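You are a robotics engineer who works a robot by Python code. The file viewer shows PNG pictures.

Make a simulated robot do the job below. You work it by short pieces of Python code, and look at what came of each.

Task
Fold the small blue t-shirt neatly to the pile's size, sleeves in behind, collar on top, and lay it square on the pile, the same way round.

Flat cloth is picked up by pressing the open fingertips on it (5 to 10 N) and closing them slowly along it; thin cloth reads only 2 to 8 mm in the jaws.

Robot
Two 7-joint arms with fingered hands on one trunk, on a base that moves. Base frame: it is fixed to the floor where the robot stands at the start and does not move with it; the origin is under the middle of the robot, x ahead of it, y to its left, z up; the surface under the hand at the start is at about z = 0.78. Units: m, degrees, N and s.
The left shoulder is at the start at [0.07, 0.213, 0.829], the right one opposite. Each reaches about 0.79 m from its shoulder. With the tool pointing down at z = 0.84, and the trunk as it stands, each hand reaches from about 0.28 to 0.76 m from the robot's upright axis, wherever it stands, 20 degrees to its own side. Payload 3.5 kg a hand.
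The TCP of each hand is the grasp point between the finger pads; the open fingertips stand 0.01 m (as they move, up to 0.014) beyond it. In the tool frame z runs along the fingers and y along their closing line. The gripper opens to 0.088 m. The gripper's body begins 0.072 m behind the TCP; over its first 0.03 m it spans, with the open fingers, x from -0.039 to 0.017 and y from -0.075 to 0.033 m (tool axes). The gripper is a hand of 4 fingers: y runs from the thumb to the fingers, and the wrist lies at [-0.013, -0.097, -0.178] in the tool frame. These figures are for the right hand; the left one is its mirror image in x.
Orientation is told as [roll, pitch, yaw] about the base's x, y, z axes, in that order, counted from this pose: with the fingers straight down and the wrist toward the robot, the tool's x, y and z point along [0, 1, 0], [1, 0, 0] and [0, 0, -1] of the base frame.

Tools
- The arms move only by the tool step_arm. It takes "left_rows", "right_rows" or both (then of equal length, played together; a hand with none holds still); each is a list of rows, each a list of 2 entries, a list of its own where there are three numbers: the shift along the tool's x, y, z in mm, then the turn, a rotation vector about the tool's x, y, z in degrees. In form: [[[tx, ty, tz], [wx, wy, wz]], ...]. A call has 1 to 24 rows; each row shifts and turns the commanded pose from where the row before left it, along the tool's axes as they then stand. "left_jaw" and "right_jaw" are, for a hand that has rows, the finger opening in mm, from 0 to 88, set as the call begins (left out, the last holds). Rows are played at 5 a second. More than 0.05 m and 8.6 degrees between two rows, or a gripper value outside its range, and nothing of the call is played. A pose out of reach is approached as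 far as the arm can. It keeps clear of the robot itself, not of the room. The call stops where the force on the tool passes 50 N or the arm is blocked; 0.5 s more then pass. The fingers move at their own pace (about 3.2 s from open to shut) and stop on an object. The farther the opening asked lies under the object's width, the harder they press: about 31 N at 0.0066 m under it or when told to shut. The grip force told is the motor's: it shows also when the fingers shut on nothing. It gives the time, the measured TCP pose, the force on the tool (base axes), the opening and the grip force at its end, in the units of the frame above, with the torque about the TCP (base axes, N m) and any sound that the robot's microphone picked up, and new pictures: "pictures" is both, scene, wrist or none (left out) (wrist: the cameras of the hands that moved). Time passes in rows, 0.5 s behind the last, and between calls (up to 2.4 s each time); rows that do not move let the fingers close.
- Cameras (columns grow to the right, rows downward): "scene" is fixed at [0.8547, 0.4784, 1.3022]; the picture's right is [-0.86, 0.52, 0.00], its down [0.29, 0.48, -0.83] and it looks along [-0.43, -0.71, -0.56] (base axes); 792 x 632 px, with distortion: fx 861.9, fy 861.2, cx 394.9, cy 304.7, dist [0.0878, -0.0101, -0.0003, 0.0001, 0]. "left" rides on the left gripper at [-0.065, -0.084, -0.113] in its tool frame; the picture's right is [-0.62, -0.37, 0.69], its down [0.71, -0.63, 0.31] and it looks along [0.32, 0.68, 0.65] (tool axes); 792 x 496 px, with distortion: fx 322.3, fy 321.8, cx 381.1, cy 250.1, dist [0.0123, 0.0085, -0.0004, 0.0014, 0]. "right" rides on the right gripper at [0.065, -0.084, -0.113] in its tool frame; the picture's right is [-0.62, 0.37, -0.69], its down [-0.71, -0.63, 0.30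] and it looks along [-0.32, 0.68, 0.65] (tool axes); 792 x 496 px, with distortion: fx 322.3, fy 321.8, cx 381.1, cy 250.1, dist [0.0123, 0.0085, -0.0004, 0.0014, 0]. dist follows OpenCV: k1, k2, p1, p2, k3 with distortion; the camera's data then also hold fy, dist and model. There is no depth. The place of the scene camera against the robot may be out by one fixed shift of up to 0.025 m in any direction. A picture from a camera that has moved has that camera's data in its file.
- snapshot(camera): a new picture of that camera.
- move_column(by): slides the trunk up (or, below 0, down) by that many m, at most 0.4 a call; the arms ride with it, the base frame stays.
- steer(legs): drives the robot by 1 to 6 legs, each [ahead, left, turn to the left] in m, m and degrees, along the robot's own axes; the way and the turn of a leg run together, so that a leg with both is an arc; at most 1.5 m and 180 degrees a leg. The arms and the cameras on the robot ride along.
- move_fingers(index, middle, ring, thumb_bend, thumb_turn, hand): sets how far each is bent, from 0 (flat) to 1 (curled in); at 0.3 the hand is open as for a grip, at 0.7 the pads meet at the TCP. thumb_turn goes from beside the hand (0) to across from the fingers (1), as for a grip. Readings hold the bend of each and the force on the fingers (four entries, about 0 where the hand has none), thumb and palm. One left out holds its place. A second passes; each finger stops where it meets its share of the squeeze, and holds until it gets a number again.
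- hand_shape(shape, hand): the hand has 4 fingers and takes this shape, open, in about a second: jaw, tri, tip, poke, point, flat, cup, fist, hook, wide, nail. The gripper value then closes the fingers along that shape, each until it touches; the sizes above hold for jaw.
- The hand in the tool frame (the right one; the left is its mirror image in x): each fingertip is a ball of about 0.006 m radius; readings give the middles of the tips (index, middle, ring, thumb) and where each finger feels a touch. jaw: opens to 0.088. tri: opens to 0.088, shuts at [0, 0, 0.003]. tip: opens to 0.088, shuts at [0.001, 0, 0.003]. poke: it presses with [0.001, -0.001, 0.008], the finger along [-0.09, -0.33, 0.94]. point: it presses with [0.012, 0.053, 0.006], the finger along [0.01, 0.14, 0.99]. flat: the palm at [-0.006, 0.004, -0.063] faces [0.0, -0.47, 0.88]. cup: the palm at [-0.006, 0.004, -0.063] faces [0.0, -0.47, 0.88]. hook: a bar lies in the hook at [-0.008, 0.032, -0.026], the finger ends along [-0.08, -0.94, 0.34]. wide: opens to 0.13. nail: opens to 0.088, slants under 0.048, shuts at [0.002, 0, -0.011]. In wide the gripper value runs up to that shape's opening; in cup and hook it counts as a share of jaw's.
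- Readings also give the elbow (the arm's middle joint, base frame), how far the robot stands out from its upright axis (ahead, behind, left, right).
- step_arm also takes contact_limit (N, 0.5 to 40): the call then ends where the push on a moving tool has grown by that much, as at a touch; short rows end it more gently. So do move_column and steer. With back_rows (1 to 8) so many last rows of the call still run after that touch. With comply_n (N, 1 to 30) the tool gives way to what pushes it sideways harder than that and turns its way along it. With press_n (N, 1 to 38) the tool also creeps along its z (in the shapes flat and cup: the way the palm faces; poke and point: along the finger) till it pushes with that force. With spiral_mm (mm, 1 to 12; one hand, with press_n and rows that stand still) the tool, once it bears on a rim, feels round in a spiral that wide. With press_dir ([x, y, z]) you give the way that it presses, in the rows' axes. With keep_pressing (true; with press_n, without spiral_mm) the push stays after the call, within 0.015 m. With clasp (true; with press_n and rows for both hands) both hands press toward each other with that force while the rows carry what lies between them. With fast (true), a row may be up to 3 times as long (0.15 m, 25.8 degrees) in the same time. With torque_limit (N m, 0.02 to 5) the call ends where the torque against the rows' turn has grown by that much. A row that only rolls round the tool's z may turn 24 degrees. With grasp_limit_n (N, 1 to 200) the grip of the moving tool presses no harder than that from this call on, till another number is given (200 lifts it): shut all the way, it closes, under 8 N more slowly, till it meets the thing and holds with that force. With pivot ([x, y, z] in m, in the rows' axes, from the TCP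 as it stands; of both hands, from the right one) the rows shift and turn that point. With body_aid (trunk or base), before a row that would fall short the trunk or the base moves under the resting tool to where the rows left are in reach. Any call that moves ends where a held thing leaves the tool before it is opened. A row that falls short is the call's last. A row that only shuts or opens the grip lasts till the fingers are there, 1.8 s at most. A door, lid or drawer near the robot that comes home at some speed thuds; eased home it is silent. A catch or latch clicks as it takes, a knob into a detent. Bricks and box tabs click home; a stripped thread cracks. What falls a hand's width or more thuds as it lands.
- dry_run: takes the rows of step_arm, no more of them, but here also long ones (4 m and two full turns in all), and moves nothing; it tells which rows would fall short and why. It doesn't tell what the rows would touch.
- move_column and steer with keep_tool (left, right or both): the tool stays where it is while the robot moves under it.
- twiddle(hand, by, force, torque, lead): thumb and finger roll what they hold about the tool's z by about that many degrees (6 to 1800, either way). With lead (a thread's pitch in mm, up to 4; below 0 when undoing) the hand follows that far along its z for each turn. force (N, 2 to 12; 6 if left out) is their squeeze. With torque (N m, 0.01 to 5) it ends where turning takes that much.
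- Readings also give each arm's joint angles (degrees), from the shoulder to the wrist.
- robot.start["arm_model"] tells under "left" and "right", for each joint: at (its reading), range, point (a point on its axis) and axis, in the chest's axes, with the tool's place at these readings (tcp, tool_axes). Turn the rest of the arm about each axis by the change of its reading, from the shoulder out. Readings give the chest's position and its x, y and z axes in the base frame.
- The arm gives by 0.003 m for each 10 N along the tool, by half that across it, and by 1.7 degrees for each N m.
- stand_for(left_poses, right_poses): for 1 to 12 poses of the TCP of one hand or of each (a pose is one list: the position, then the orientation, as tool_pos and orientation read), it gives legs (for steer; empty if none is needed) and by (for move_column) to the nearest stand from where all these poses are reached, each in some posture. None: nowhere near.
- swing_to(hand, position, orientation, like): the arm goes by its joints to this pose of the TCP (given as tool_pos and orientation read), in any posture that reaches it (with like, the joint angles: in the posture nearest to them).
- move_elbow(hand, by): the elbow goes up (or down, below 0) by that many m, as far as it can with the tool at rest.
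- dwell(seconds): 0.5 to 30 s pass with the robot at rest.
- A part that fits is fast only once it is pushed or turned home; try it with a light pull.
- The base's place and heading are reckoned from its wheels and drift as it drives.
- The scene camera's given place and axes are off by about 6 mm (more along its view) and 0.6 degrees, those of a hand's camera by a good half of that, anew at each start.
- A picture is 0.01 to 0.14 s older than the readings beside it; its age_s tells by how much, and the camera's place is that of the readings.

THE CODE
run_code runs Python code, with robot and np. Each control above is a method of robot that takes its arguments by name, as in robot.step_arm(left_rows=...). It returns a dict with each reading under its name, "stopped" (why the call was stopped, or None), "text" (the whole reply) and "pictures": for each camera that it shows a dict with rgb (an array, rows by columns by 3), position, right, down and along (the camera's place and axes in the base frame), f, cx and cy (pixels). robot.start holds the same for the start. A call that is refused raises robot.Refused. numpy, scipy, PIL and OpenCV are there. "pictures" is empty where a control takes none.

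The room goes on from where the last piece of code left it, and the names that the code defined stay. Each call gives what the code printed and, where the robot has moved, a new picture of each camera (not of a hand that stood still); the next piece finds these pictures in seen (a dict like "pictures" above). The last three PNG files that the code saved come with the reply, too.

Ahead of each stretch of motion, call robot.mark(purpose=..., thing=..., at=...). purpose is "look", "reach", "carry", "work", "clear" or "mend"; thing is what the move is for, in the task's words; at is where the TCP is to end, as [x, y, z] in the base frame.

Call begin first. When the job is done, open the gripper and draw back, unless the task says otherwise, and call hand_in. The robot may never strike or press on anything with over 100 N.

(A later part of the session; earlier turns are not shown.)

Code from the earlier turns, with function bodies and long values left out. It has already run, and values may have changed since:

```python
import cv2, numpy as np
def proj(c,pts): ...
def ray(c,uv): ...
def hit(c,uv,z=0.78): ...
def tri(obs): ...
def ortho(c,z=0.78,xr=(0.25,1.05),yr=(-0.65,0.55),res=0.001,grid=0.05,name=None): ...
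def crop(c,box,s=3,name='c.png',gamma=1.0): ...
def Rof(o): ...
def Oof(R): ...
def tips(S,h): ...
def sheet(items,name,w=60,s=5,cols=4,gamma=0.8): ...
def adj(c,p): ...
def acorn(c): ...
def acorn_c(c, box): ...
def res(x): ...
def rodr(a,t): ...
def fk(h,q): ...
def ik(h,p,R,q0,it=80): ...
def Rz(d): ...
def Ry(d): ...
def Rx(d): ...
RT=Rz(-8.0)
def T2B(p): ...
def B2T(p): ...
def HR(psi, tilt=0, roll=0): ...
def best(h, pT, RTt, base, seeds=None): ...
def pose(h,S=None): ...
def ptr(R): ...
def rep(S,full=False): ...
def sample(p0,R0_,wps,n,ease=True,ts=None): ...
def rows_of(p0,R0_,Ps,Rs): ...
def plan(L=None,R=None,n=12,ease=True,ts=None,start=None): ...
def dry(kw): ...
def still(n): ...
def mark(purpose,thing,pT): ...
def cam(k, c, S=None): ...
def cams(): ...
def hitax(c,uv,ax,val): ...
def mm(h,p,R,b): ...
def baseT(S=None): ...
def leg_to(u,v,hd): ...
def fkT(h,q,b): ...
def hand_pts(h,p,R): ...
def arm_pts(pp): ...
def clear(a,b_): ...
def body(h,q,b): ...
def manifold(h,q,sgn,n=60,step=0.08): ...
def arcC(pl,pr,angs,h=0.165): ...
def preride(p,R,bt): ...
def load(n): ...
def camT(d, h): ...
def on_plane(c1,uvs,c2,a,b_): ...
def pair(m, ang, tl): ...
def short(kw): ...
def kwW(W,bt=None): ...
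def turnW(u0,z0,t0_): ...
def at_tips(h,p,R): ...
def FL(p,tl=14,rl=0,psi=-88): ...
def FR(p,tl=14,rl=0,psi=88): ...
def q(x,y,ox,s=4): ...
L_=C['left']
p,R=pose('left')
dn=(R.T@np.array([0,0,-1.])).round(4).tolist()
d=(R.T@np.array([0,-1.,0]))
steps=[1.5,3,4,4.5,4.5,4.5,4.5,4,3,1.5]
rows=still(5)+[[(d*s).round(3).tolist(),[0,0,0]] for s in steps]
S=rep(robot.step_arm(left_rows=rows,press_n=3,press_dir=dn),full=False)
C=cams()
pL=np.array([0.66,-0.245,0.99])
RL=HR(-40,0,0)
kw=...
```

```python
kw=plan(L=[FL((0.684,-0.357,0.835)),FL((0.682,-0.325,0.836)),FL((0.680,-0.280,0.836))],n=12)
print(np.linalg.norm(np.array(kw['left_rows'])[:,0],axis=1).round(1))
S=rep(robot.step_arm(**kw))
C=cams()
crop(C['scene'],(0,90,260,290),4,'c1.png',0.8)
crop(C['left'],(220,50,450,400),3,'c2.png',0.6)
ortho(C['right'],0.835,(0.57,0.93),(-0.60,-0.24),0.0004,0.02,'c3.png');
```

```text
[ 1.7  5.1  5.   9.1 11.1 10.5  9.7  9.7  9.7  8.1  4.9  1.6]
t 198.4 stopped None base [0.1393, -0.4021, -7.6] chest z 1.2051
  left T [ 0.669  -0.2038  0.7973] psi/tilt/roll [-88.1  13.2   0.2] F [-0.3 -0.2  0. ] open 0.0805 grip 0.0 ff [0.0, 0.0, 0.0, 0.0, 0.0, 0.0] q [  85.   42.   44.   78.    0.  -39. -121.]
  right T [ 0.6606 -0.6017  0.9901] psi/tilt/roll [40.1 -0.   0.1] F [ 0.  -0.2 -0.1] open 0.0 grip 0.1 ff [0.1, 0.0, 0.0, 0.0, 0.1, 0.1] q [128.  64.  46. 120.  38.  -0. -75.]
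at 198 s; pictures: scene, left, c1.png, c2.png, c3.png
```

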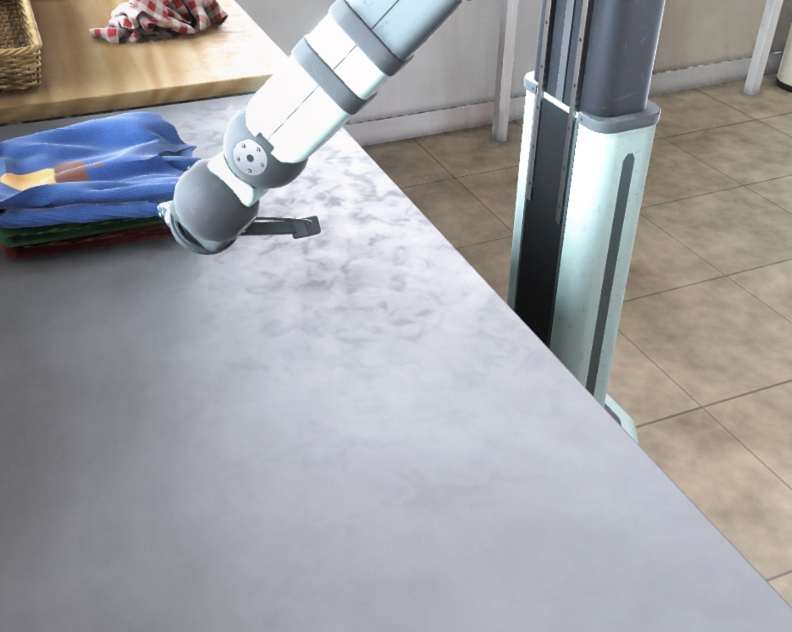

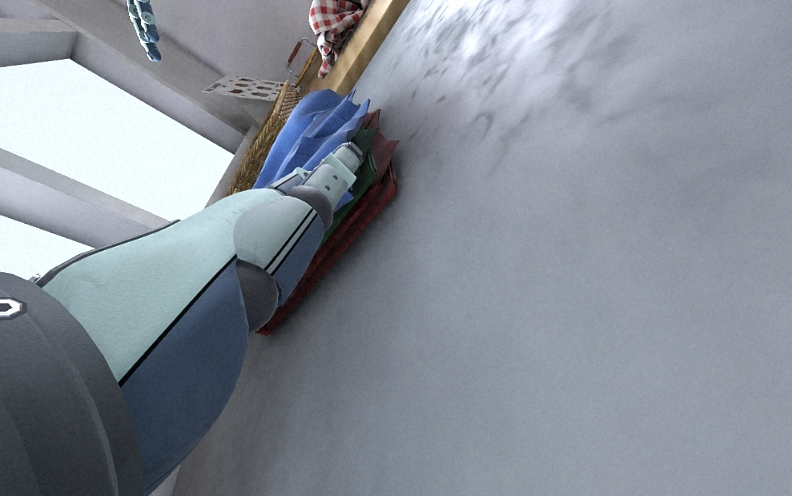

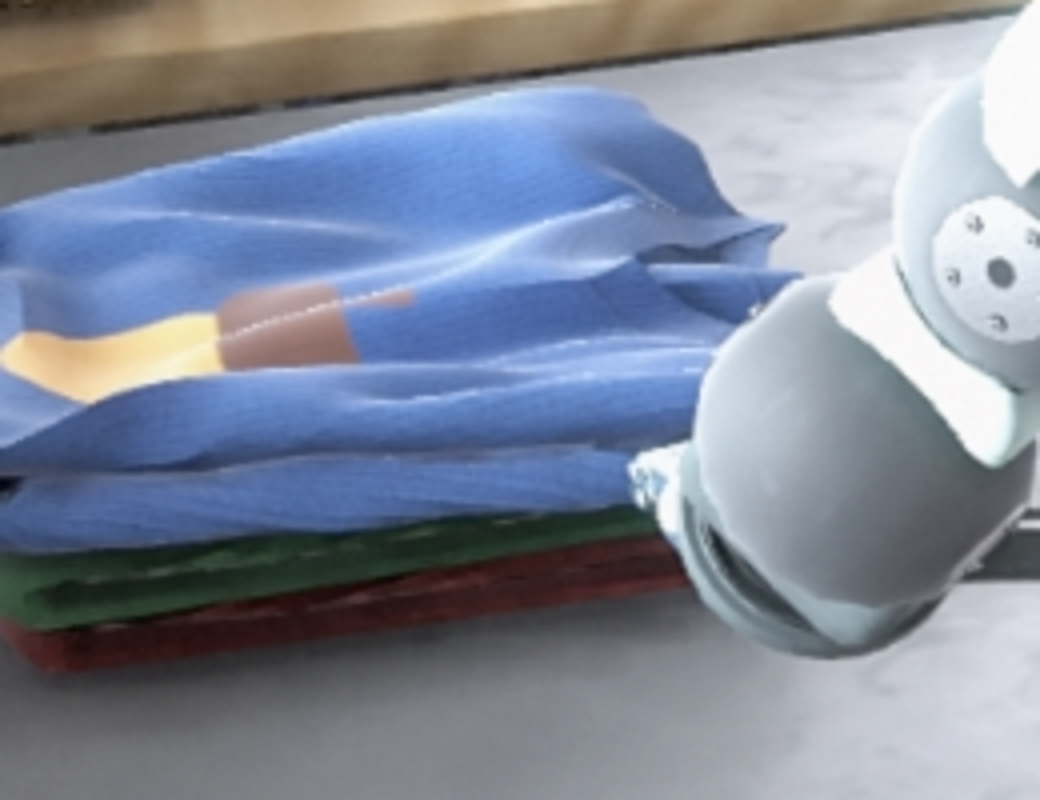

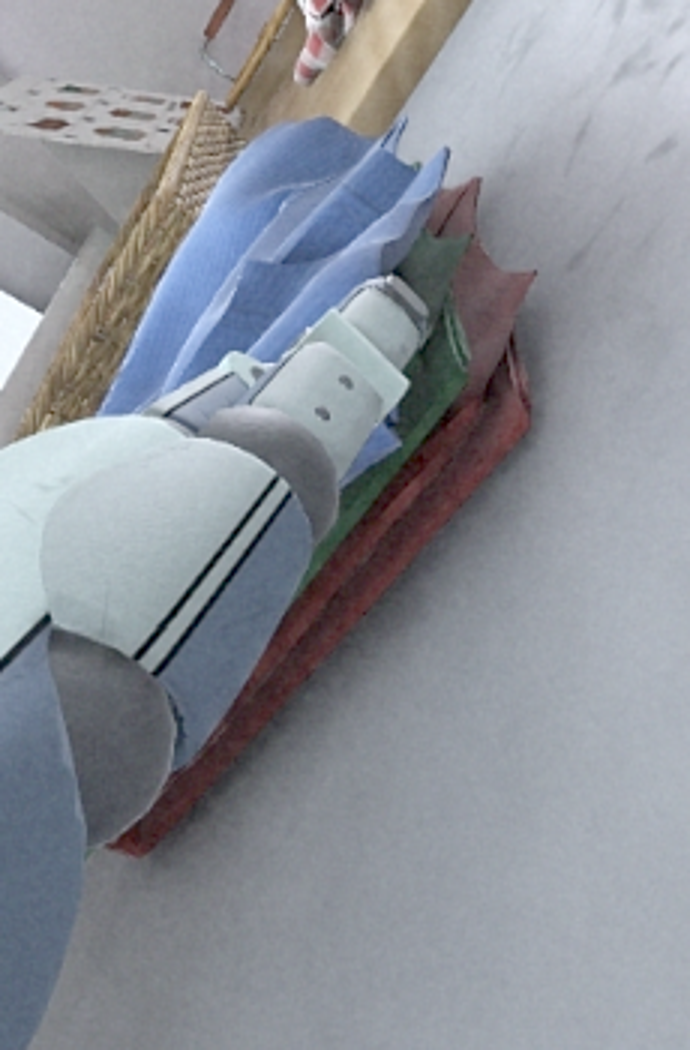

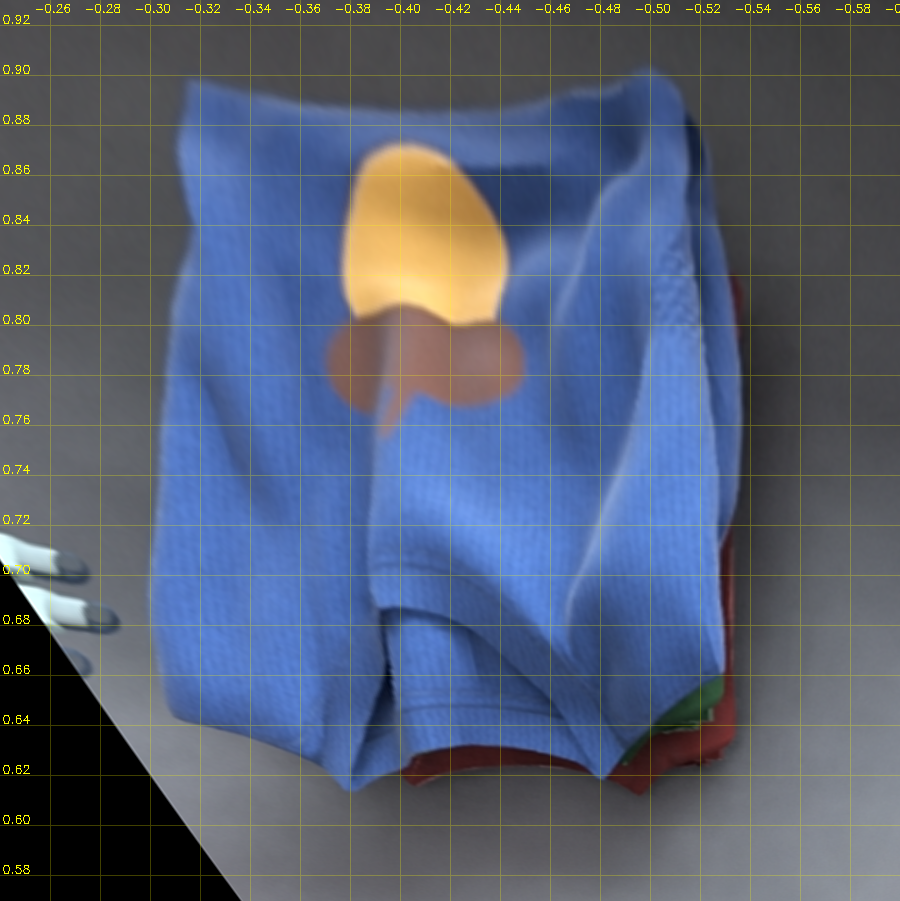

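```python
kw=plan(L=[(np.array([0.666,-0.185,0.87]),HR(-75,10,0)),(pL,RL)],n=12)
print(short(kw))
S=rep(robot.step_arm(**kw))
C=cams()
crop(C['scene'],(0,90,260,290),4,'c1.png',0.8)
ortho(C['left'],0.835,(0.57,0.93),(-0.60,-0.24),0.0004,0.02,'c2.png');
ortho(C['right'],0.835,(0.57,0.93),(-0.60,-0.24),0.0004,0.02,'c3.png');
print(C['left']['position'],C['right']['position'],C['scene']['position'])
```

```text
OK
t 201.2 stopped None base [0.1393, -0.4021, -7.6] chest z 1.2054
  left T [ 0.6604 -0.2449  0.9901] psi/tilt/roll [-40.   -0.   -0.3] F [-0.3  0.4  0.3] open 0.0805 grip 0.0 ff [0.1, 0.0, 0.1, 0.1, 0.1, 0.0] q [120.  48.  54. 122.  37.   8. -60.]
  right T [ 0.6604 -0.6018  0.9901] psi/tilt/roll [40.1 -0.   0.1] F [-0.1 -0.  -0.1] open 0.0 grip 0.0 ff [0.0, 0.1, 0.0, 0.1, 0.0, 0.0] q [128.  64.  46. 120.  38.  -0. -75.]
[ 0.5536 -0.2386  1.104 ] [ 0.5574 -0.6058  1.1018] [0.7891 0.5992 1.2853]
at 201 s; pictures: scene, left, c1.png, c2.png, c3.png
```

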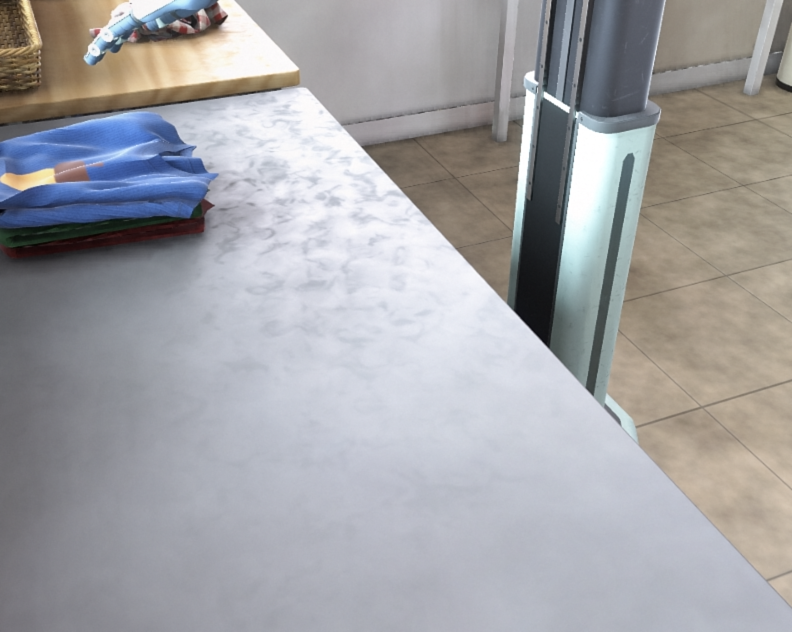

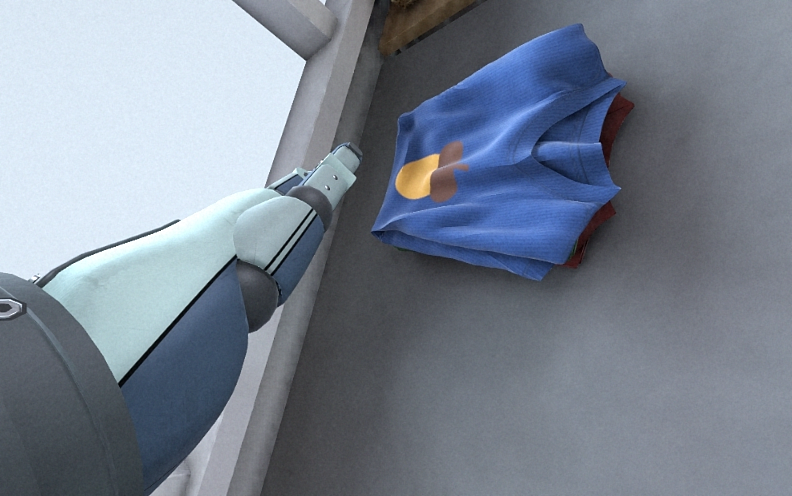

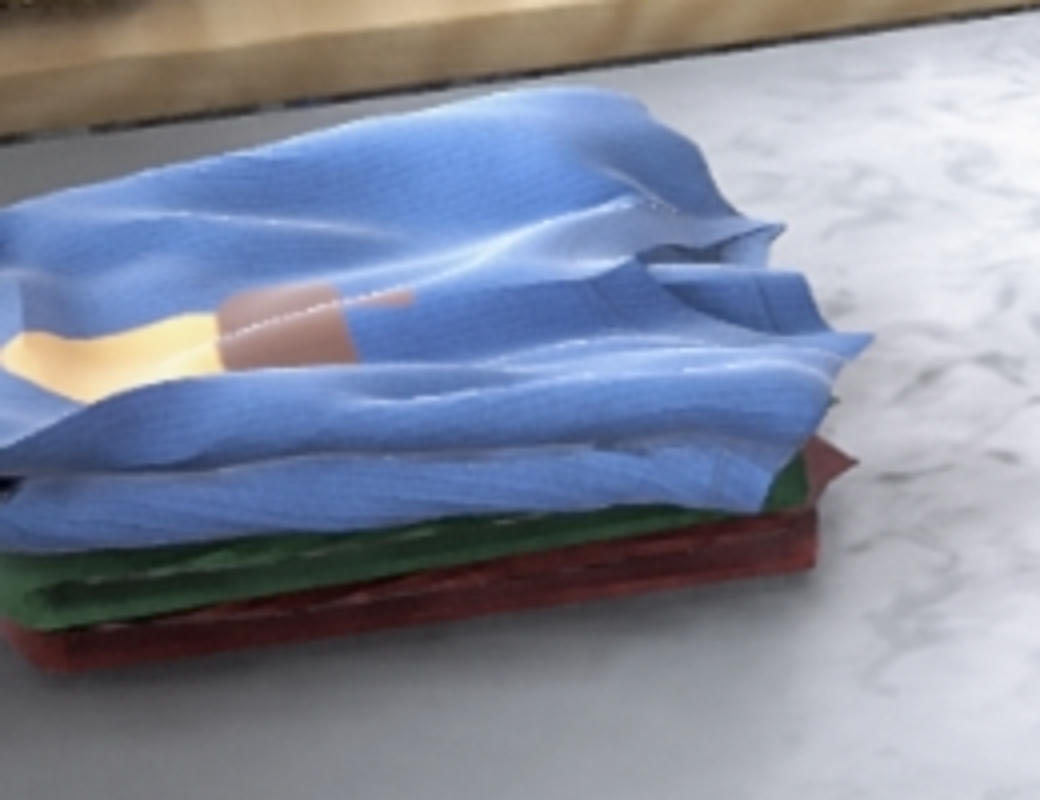

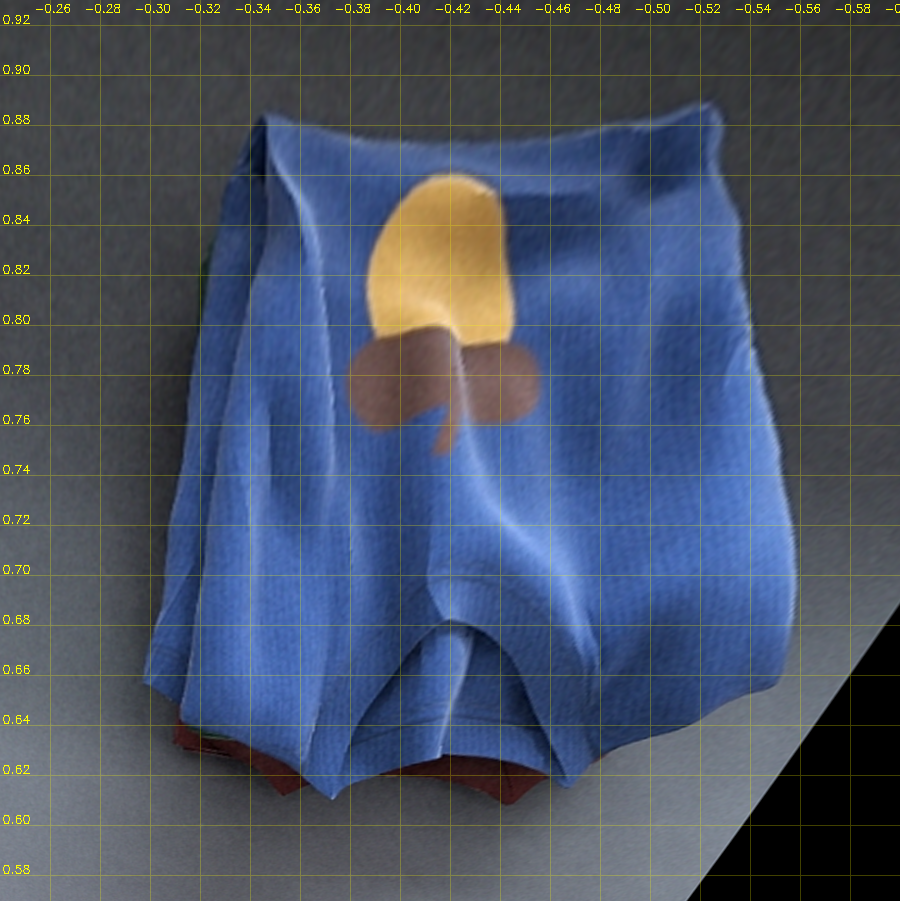

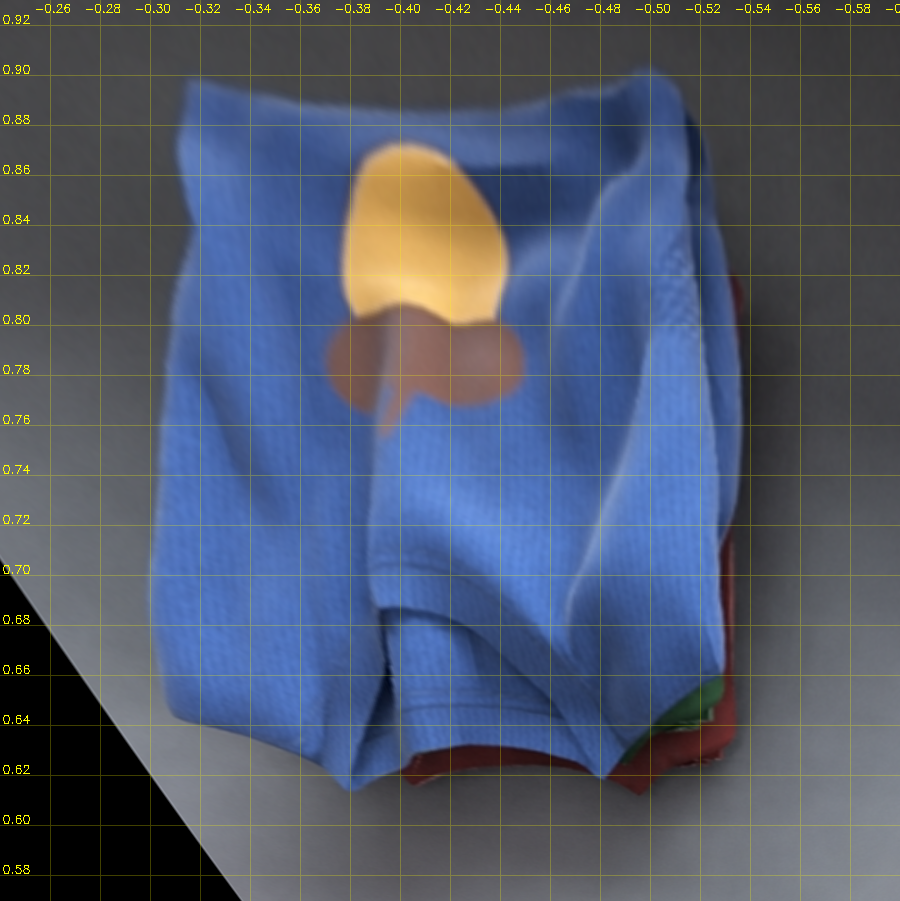

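```python
def op(c,px,z=0.835,x1=0.93,y1=-0.24,res=0.0004):
    return tuple(proj(c,np.array([x1-px[1]*res,y1-px[0]*res,z])))
sc=lambda x,y:(x/4,90+y/4)
F={'collar L':((333,798),(352,790),(875,335)),'collar R':((568,787),(603,778),(785,225)),
 'shoulder L':((180,715),(172,715),None),'shoulder R':((778,685),(722,672),None),
 'front neck':((450,619),(382,606),(638,257)),'back neck':((440,757),(412,753),(805,273)),
 'far L':((265,115),(188,80),None),'far R':((708,103),(648,70),None),'stem':((443,455),(385,437),(412,297)),
 'acorn tip':((450,175),(405,143),None),'hem L':((144,682),None,(760,510)),'red tip L':((283,795),(415,785),(858,462)),'red tip R':((510,805),(640,793),None),'red corner L':((176,742),None,(815,567))}
for k,(a,b,s) in F.items():
    obs=[]
    if a: obs.append((C['left'],op(C['left'],a)))
    if b: obs.append((C['right'],op(C['right'],b)))
    if s: obs.append((C['scene'],sc(*s)))
    P,e=tri(obs);print(k,P.round(3),np.round(e,4))
```

```text
collar L [ 0.613 -0.375  0.827] [0.0019 0.0024 0.002 ]
collar R [ 0.619 -0.476  0.823] [0.0019 0.0023 0.0016]
shoulder L [ 0.643 -0.311  0.837] [0. 0.]
shoulder R [ 0.652 -0.534  0.851] [0.0024 0.0024]
front neck [ 0.676 -0.407  0.85 ] [0.0023 0.0037 0.0034]
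back neck [ 0.626 -0.41   0.838] [0.004  0.0026 0.0042]
far L [ 0.867 -0.34   0.854] [0.0041 0.0041]
far R [ 0.873 -0.508  0.853] [0.0038 0.0038]
stem [ 0.741 -0.407  0.848] [0.0026 0.0039 0.0027]
acorn tip [ 0.852 -0.414  0.847] [0.004 0.004]
hem L [ 0.665 -0.302  0.812] [0.001 0.001]
red tip L [ 0.624 -0.372  0.787] [0.0022 0.0027 0.0018]
red tip R [ 0.619 -0.478  0.791] [0.0025 0.0025]
red corner L [ 0.649 -0.325  0.778] [0.0013 0.0013]
at 201 s; pictures: none, as the robot has not moved
```

```python
sC=C['scene']
for px in [(560,452),(620,448),(680,440),(720,445),(770,465)]:
    print(px,[hitax(sC,sc(*px),1,v).round(3) for v in (-0.312,-0.32)])
crop(C['right'],(130,150,410,290),4,'c3.png',0.65)
crop(C['left'],(360,160,640,300),4,'c2.png',0.65)
```

```text
(560, 452) [array([ 0.714, -0.312,  0.835]), array([ 0.714, -0.32 ,  0.831])]
(620, 448) [array([ 0.698, -0.312,  0.833]), array([ 0.698, -0.32 ,  0.829])]
(680, 440) [array([ 0.682, -0.312,  0.833]), array([ 0.681, -0.32 ,  0.829])]
(720, 445) [array([ 0.671, -0.312,  0.829]), array([ 0.67 , -0.32 ,  0.825])]
(770, 465) [array([ 0.658, -0.312,  0.82 ]), array([ 0.657, -0.32 ,  0.816])]
at 201 s; pictures: c3.png, c2.png
```

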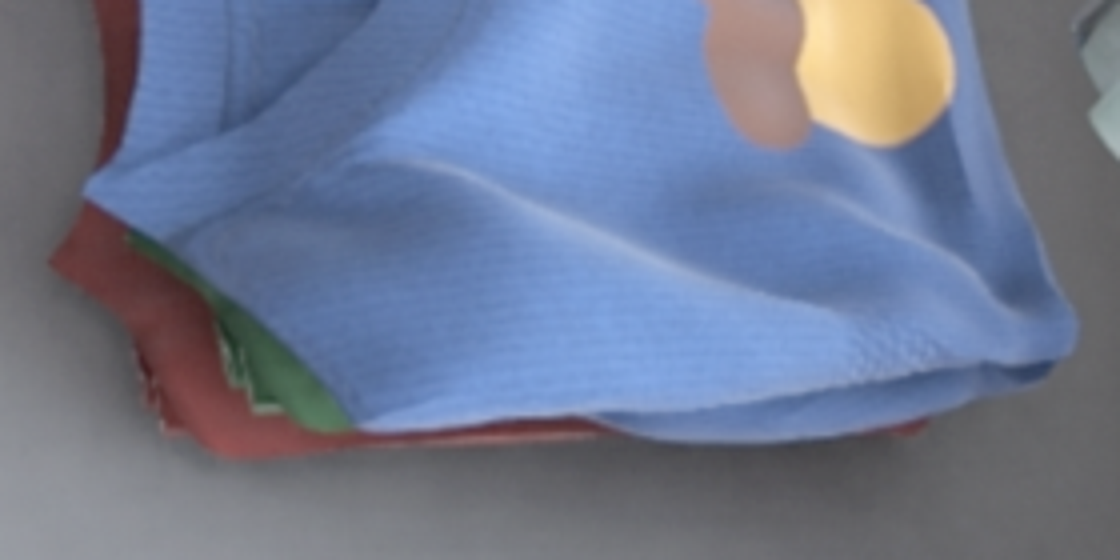

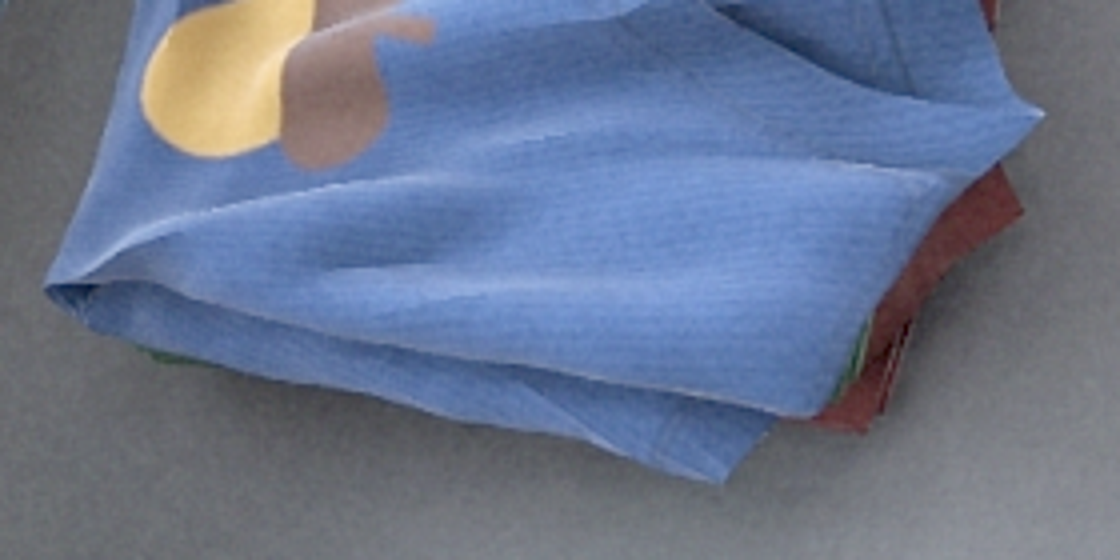

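```python
mark('mend','small blue t-shirt: even tuck of both sides',FL((0.68,-0.326,0.834))[0])
kw=plan(L=[(np.array([0.666,-0.185,0.87]),HR(-75,10,0)),FL((0.680,-0.280,0.831),rl=3)],
        R=[(np.array([0.69,-0.655,0.88]),HR(75,10,0)),FR((0.712,-0.565,0.840),rl=0)],n=13)
print(short(kw))
assert short(kw)=='OK'
S=rep(robot.step_arm(**kw))
kw=plan(L=[FL((0.680,-0.308,0.832),rl=3),FL((0.680,-0.326,0.834),rl=0)],R=[FR((0.712,-0.535,0.840)),FR((0.712,-0.513,0.839))],n=9)
print(short(kw))
S=rep(robot.step_arm(**kw,contact_limit=6))
for h in('left','right'): print(h,(tips(S,h)@RT).round(3))
C=cams()
crop(C['scene'],(0,90,260,290),4,'c1.png',0.8)
crop(C['left'],(220,50,450,400),3,'c2.png',0.6)
crop(C['right'],(310,50,540,400),3,'c3.png',0.6)
```

```text
OK
t 204.4 stopped None base [0.1393, -0.4021, -7.6] chest z 1.2058
  left T [ 0.6706 -0.2024  0.7913] psi/tilt/roll [-88.7  14.    3.1] F [-0.5 -0.3  0.2] open 0.0805 grip 0.0 ff [0.0, 0.0, 0.0, 0.0, 0.0, 0.0] q [  83.   43.   46.   78.   -1.  -38. -125.]
  right T [ 0.701  -0.6407  0.8007] psi/tilt/roll [87.7 14.2  0.2] F [ 0.  -0.1 -0.2] open 0.0 grip 0.0 ff [0.0, 0.0, 0.0, 0.0, 0.1, 0.0] q [  81.   44.   45.   58.   -4.  -58. -122.]
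OK
t 207.2 stopped None base [0.1393, -0.4021, -7.6] chest z 1.2058
  left T [ 0.6694 -0.2497  0.7941] psi/tilt/roll [-87.8  14.   -0.3] F [-0.6  0.3  0.1] open 0.0805 grip 0.1 ff [0.0, 0.0, 0.0, 0.1, 0.0, 0.0] q [  83.   38.   48.   79.    0.  -35. -119.]
  right T [ 0.7001 -0.589   0.7998] psi/tilt/roll [87.8 14.  -0.1] F [-0.  -0.5 -0.2] open 0.0 grip 0.0 ff [0.1, 0.1, 0.0, 0.0, 0.0, 0.1] q [  83.   41.   44.   66.   -3.  -49. -120.]
left [[ 0.662 -0.322  0.833]
 [ 0.682 -0.331  0.832]
 [ 0.699 -0.322  0.833]
 [ 0.637 -0.288  0.845]]
right [[ 0.693 -0.515  0.839]
 [ 0.712 -0.507  0.838]
 [ 0.73  -0.515  0.84 ]
 [ 0.666 -0.552  0.85 ]]
at 207 s; pictures: scene, right, left, c1.png, c2.png, c3.png
```

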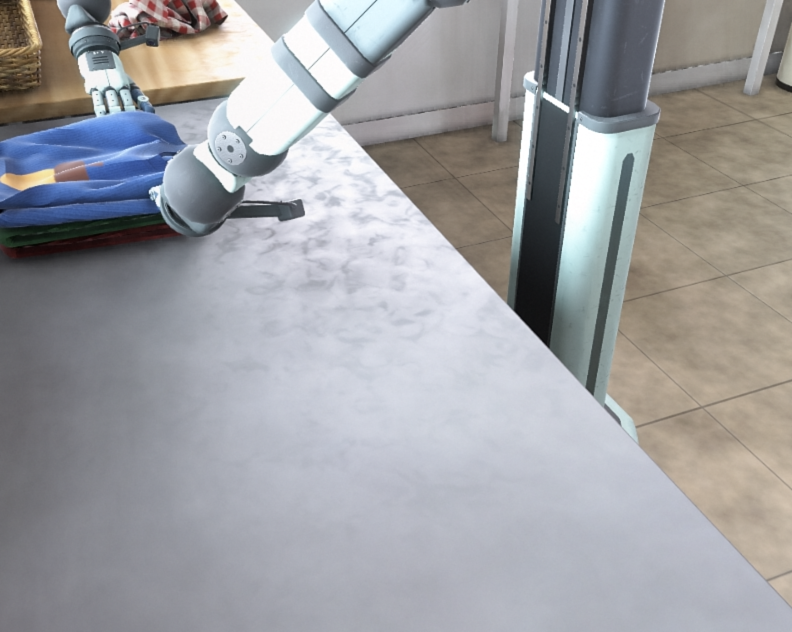

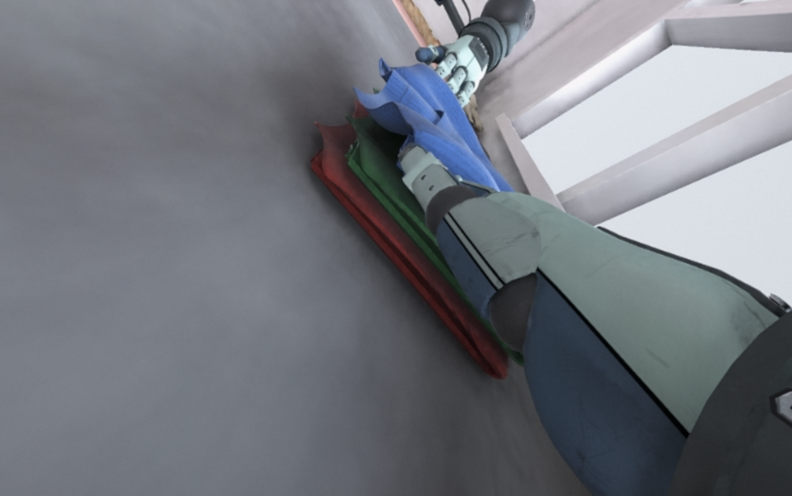

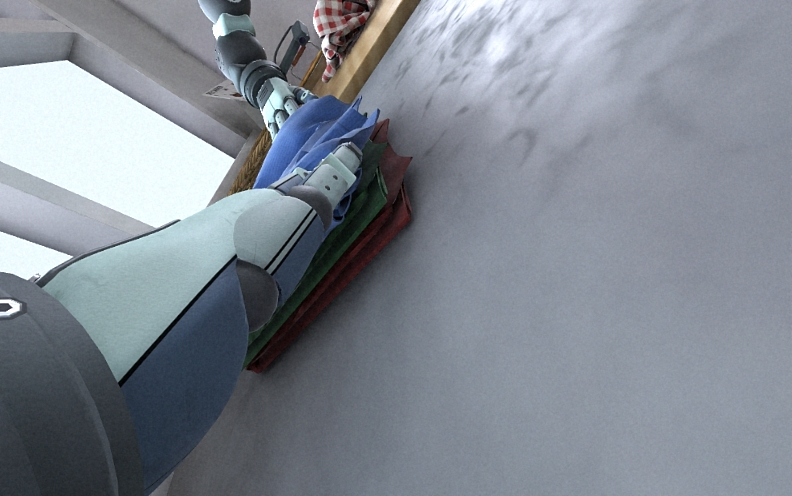

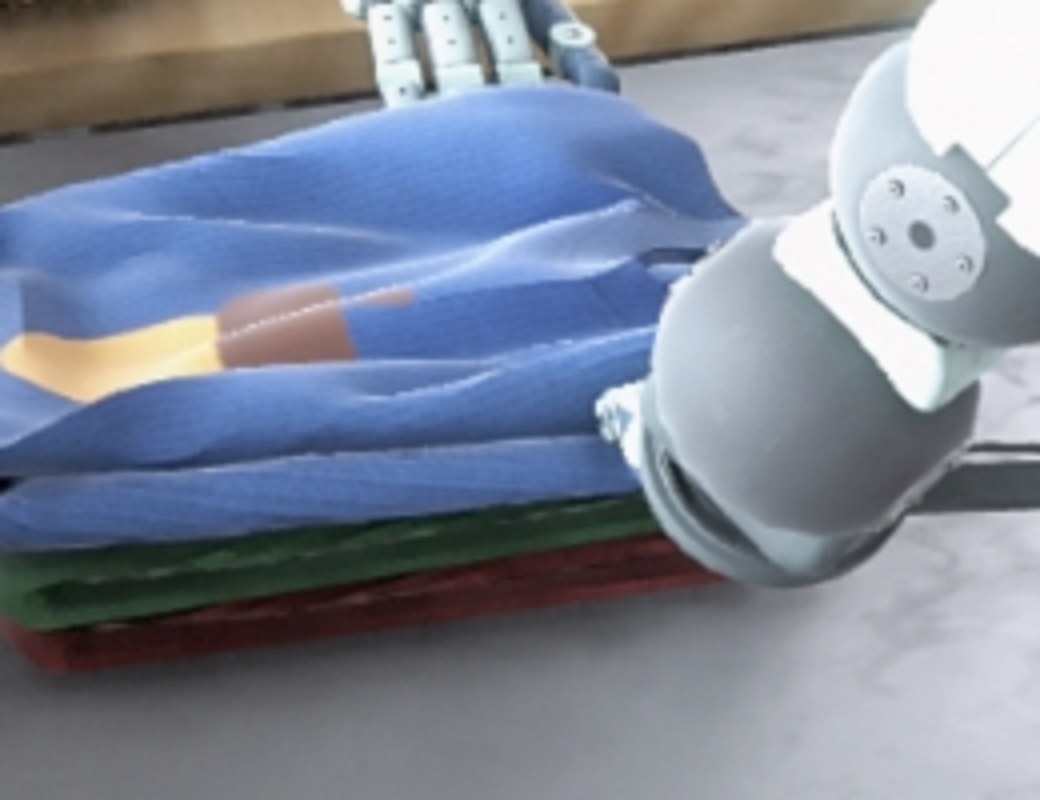

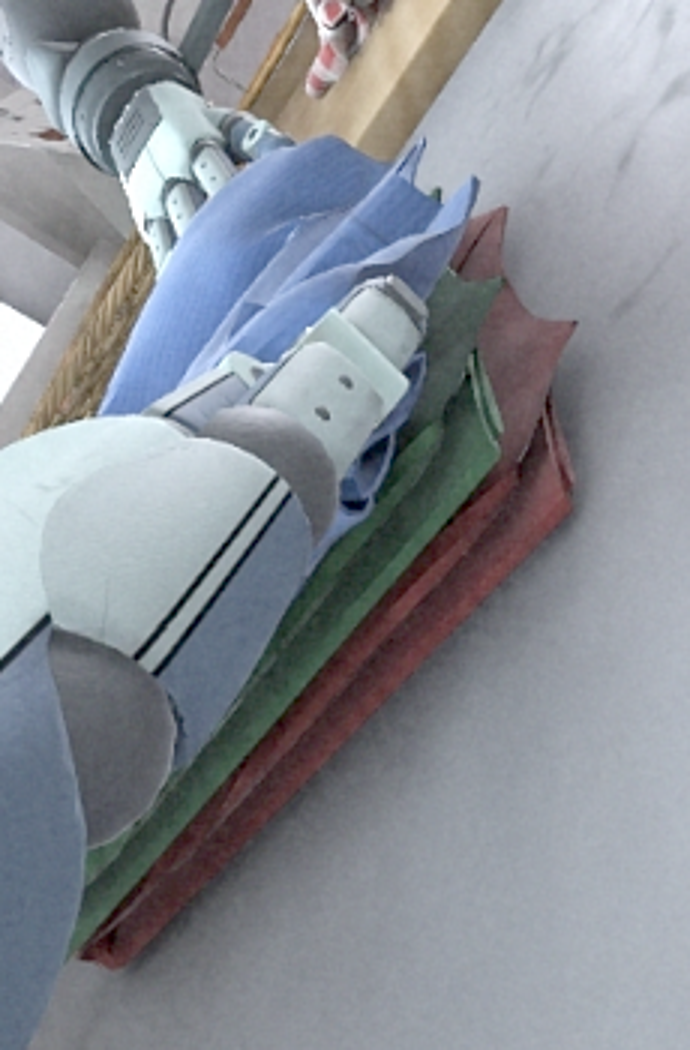

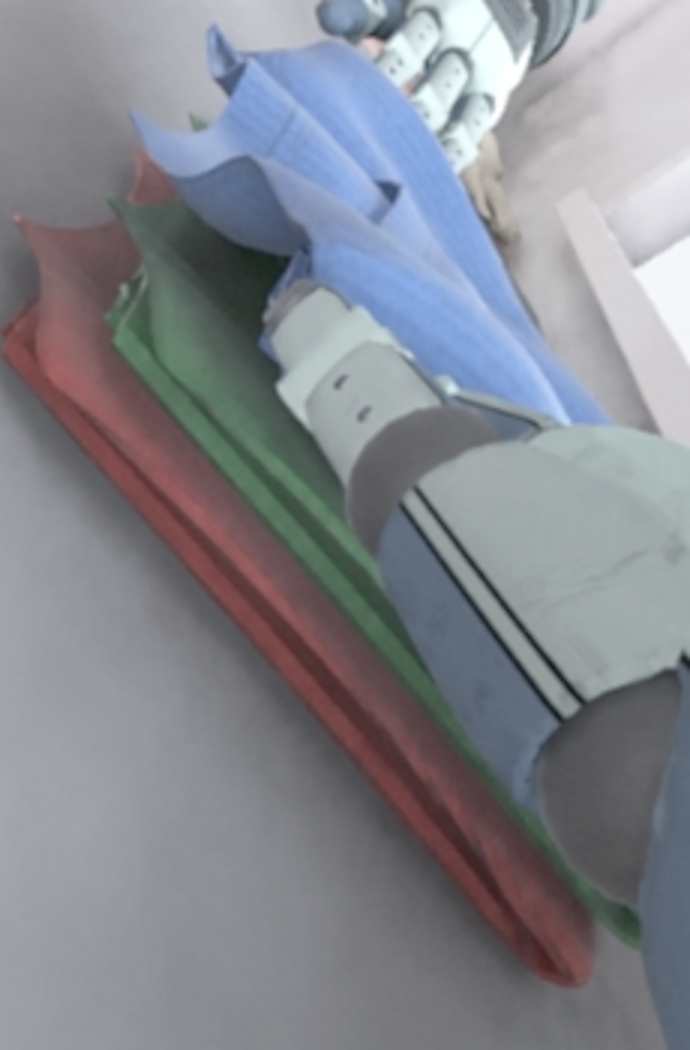

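```python
def dragrows(h,dv,dz0):
    p,R=pose(h);d=R.T@np.array([0,np.sign(dv),0.]);dn=R.T@np.array([0,0,-1.])
    st=np.array([1.5,3,4,4.5,4.5,4.5,4,3,1.5]);st=st/st.sum()*abs(dv)*1000
    return [[(dn*dz0/3).round(3).tolist(),[0,0,0]] for _ in range(3)]+still(3)+[[(d*s).round(3).tolist(),[0,0,0]] for s in st],dn
lr,dnl=dragrows('left',-0.028,2);rr,dnr=dragrows('right',0.033,5)
print(dnl,dnr)
S=rep(robot.step_arm(left_rows=lr,right_rows=rr,press_n=3,press_dir=((dnl+dnr)/2).round(4).tolist()))
for h in('left','right'): print(h,(tips(S,h)@RT).round(3))
C=cams()
crop(C['scene'],(0,90,260,290),4,'c1.png',0.8)
crop(C['left'],(220,50,450,400),3,'c2.png',0.6)
crop(C['right'],(290,40,540,400),3,'c3.png',0.6)
```

```text
[ 0.0051 -0.2419  0.9703] [ 0.0017 -0.2419  0.9703]
t 210.7 stopped None base [0.1393, -0.4021, -7.6] chest z 1.2058
  left T [ 0.6693 -0.2772  0.7872] psi/tilt/roll [-87.9  14.4   0.1] F [-0.1  2.   3.6] open 0.0 grip 0.0 ff [0.0, 0.0, 0.1, 0.0, 0.1, 0.1] q [  82.   34.   49.   78.   -1.  -32. -118.]
  right T [ 0.7002 -0.5565  0.7923] psi/tilt/roll [87.8 14.7 -0.2] F [ 0.1 -2.1  3.6] open 0.0 grip 0.1 ff [0.0, 0.0, 0.0, 0.0, 0.0, 0.1] q [  82.   38.   46.   67.   -4.  -46. -118.]
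left [[ 0.662 -0.351  0.827]
 [ 0.682 -0.36   0.826]
 [ 0.699 -0.35   0.827]
 [ 0.636 -0.315  0.838]]
right [[ 0.693 -0.483  0.833]
 [ 0.712 -0.474  0.831]
 [ 0.73  -0.484  0.834]
 [ 0.666 -0.52   0.843]]
at 212 s; pictures: scene, right, left, c1.png, c2.png, c3.png
```

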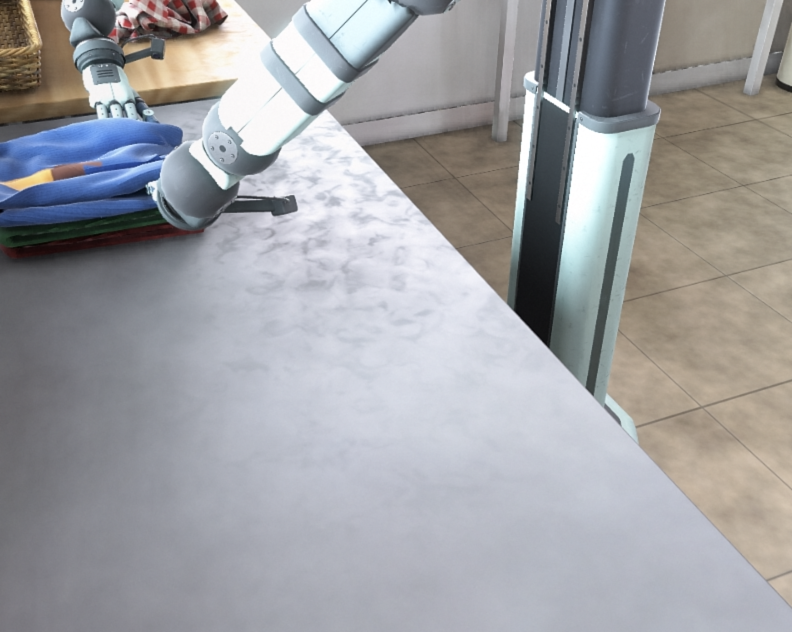

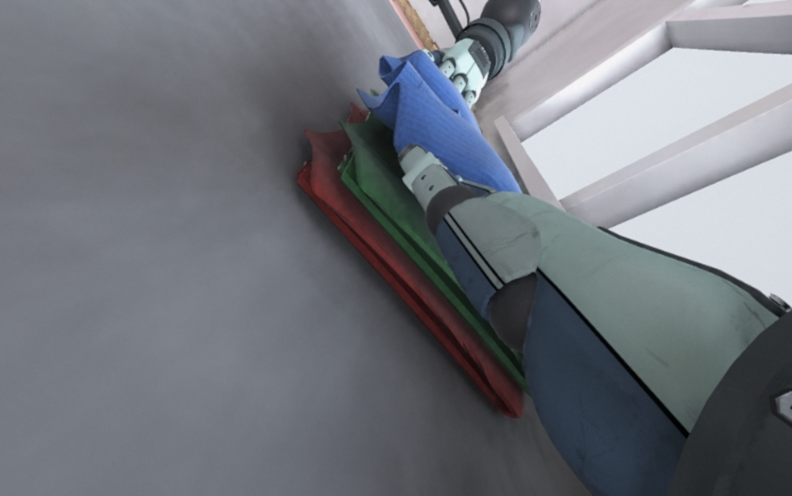

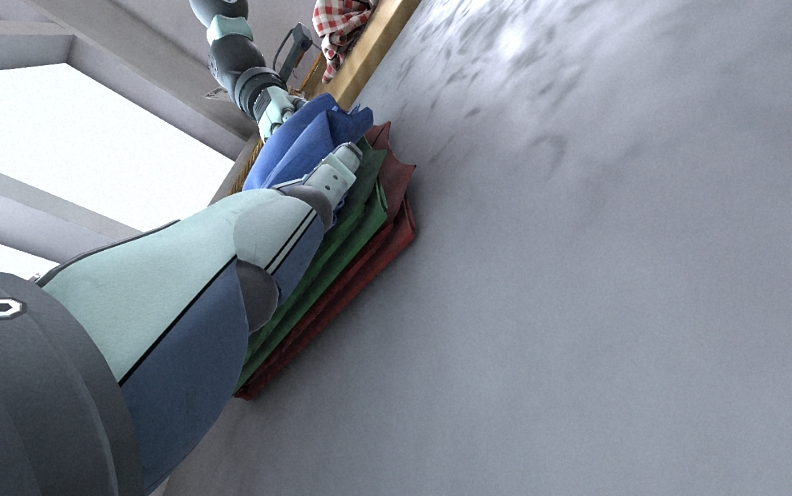

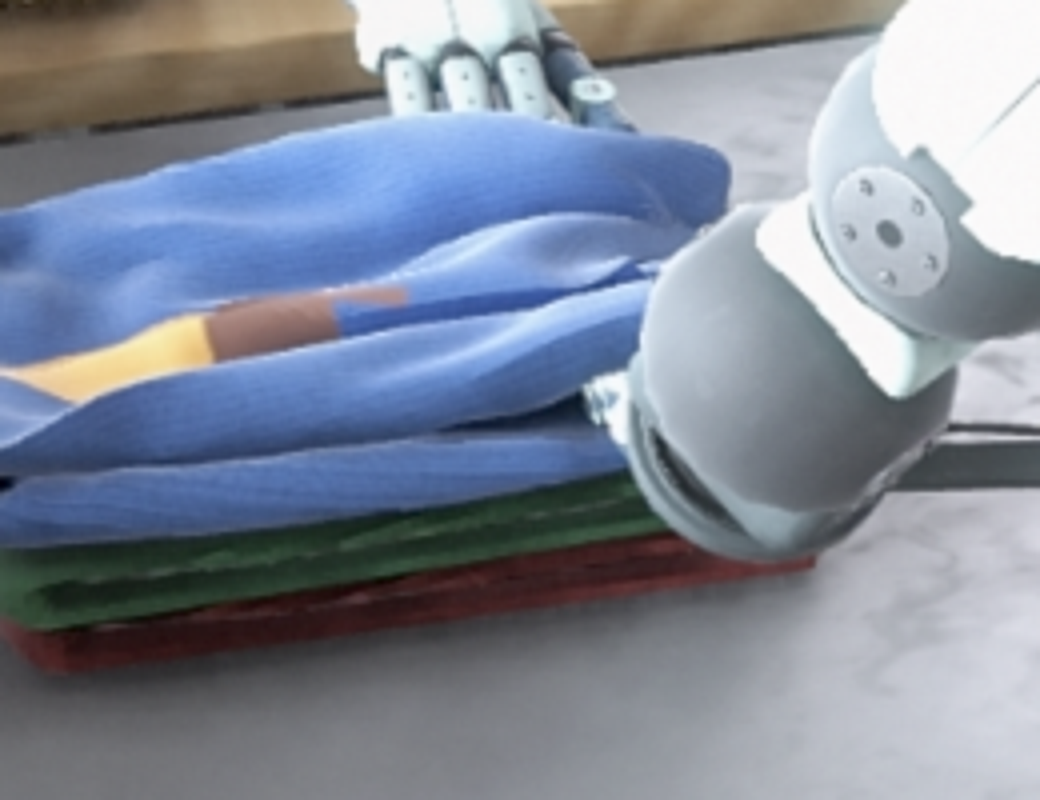

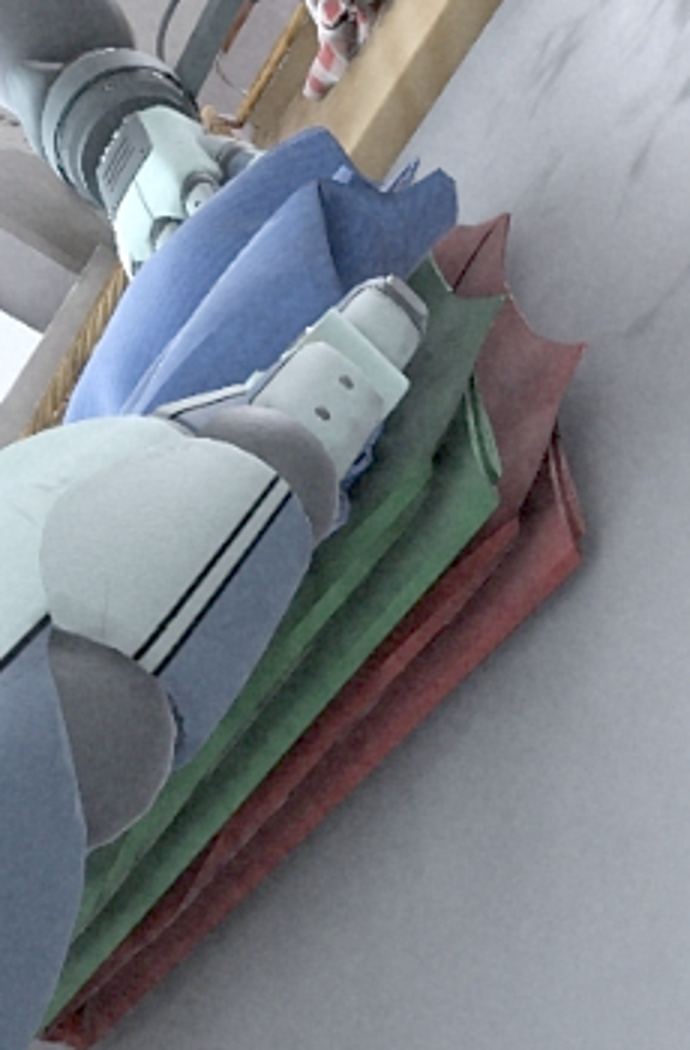

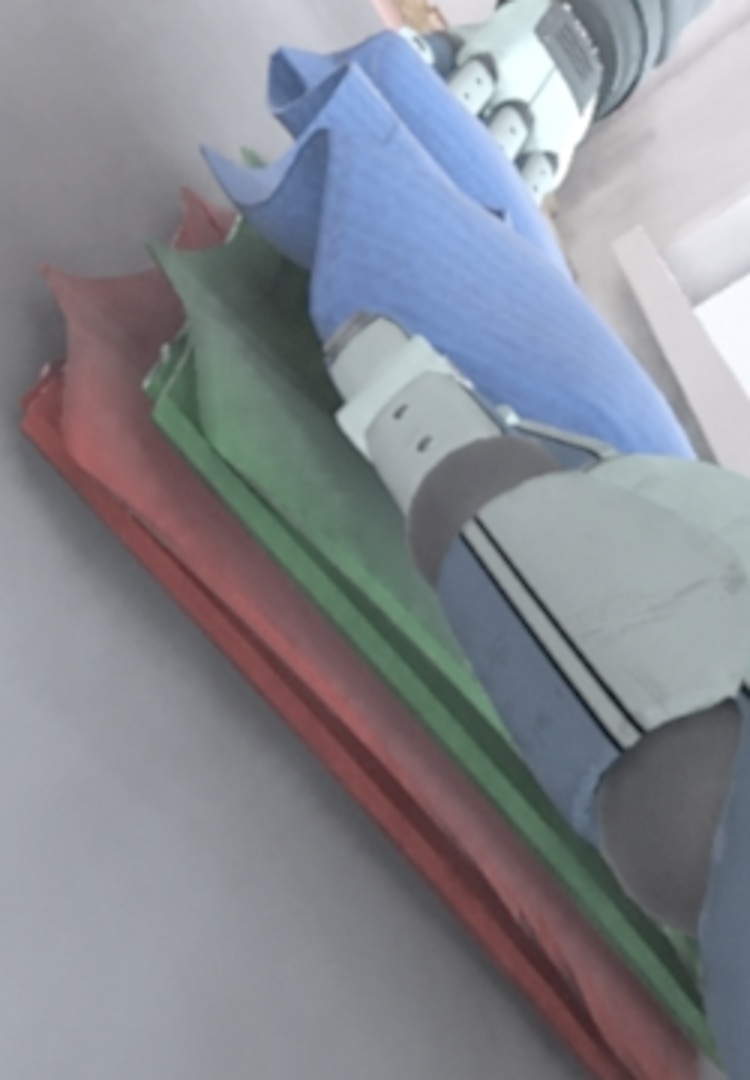

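```python
mark('clear','small blue t-shirt',FL((0.595,-0.322,0.840))[0])
kw=plan(L=[FL((0.680,-0.351,0.837)),FL((0.655,-0.338,0.839)),FL((0.595,-0.322,0.840))],
        R=[FR((0.711,-0.483,0.842)),FR((0.678,-0.505,0.843)),FR((0.595,-0.522,0.844))],n=16,ts=[0,0.12,0.45,1])
print(np.linalg.norm(np.array(kw['right_rows'])[:,0],axis=1).round(1))
r=short(kw);print(r);assert r=='OK'
S=rep(robot.step_arm(**kw))
C=cams()
crop(C['scene'],(0,90,260,290),4,'c1.png',0.8)
crop(C['left'],(120,50,450,400),3,'c2.png',0.6)
crop(C['right'],(310,40,640,400),3,'c3.png',0.6)
```

```text
[ 1.2  3.8  5.1  3.5  8.7 12.  12.5 10.9 11.3 12.1 12.8 13.5 12.3  9.2  5.6  1.9]
OK
t 216.7 stopped None base [0.1393, -0.4021, -7.6] chest z 1.2051
  left T [ 0.584  -0.2459  0.7998] psi/tilt/roll [-88.1  13.6   0. ] F [-0.3 -0.1  0.1] open 0.0 grip 0.0 ff [0.1, 0.0, 0.0, 0.0, 0.0, 0.0] q [  88.   48.   42.  101.    1.  -22. -125.]
  right T [ 0.5835 -0.599   0.8042] psi/tilt/roll [88.4 13.3 -0.1] F [ 0.1  0.  -0.3] open 0.0 grip 0.1 ff [0.1, 0.0, 0.1, 0.0, 0.0, 0.0] q [  95.   57.   32.   97.   -0.  -34. -130.]
at 217 s; pictures: scene, right, left, c1.png, c2.png, c3.png
```

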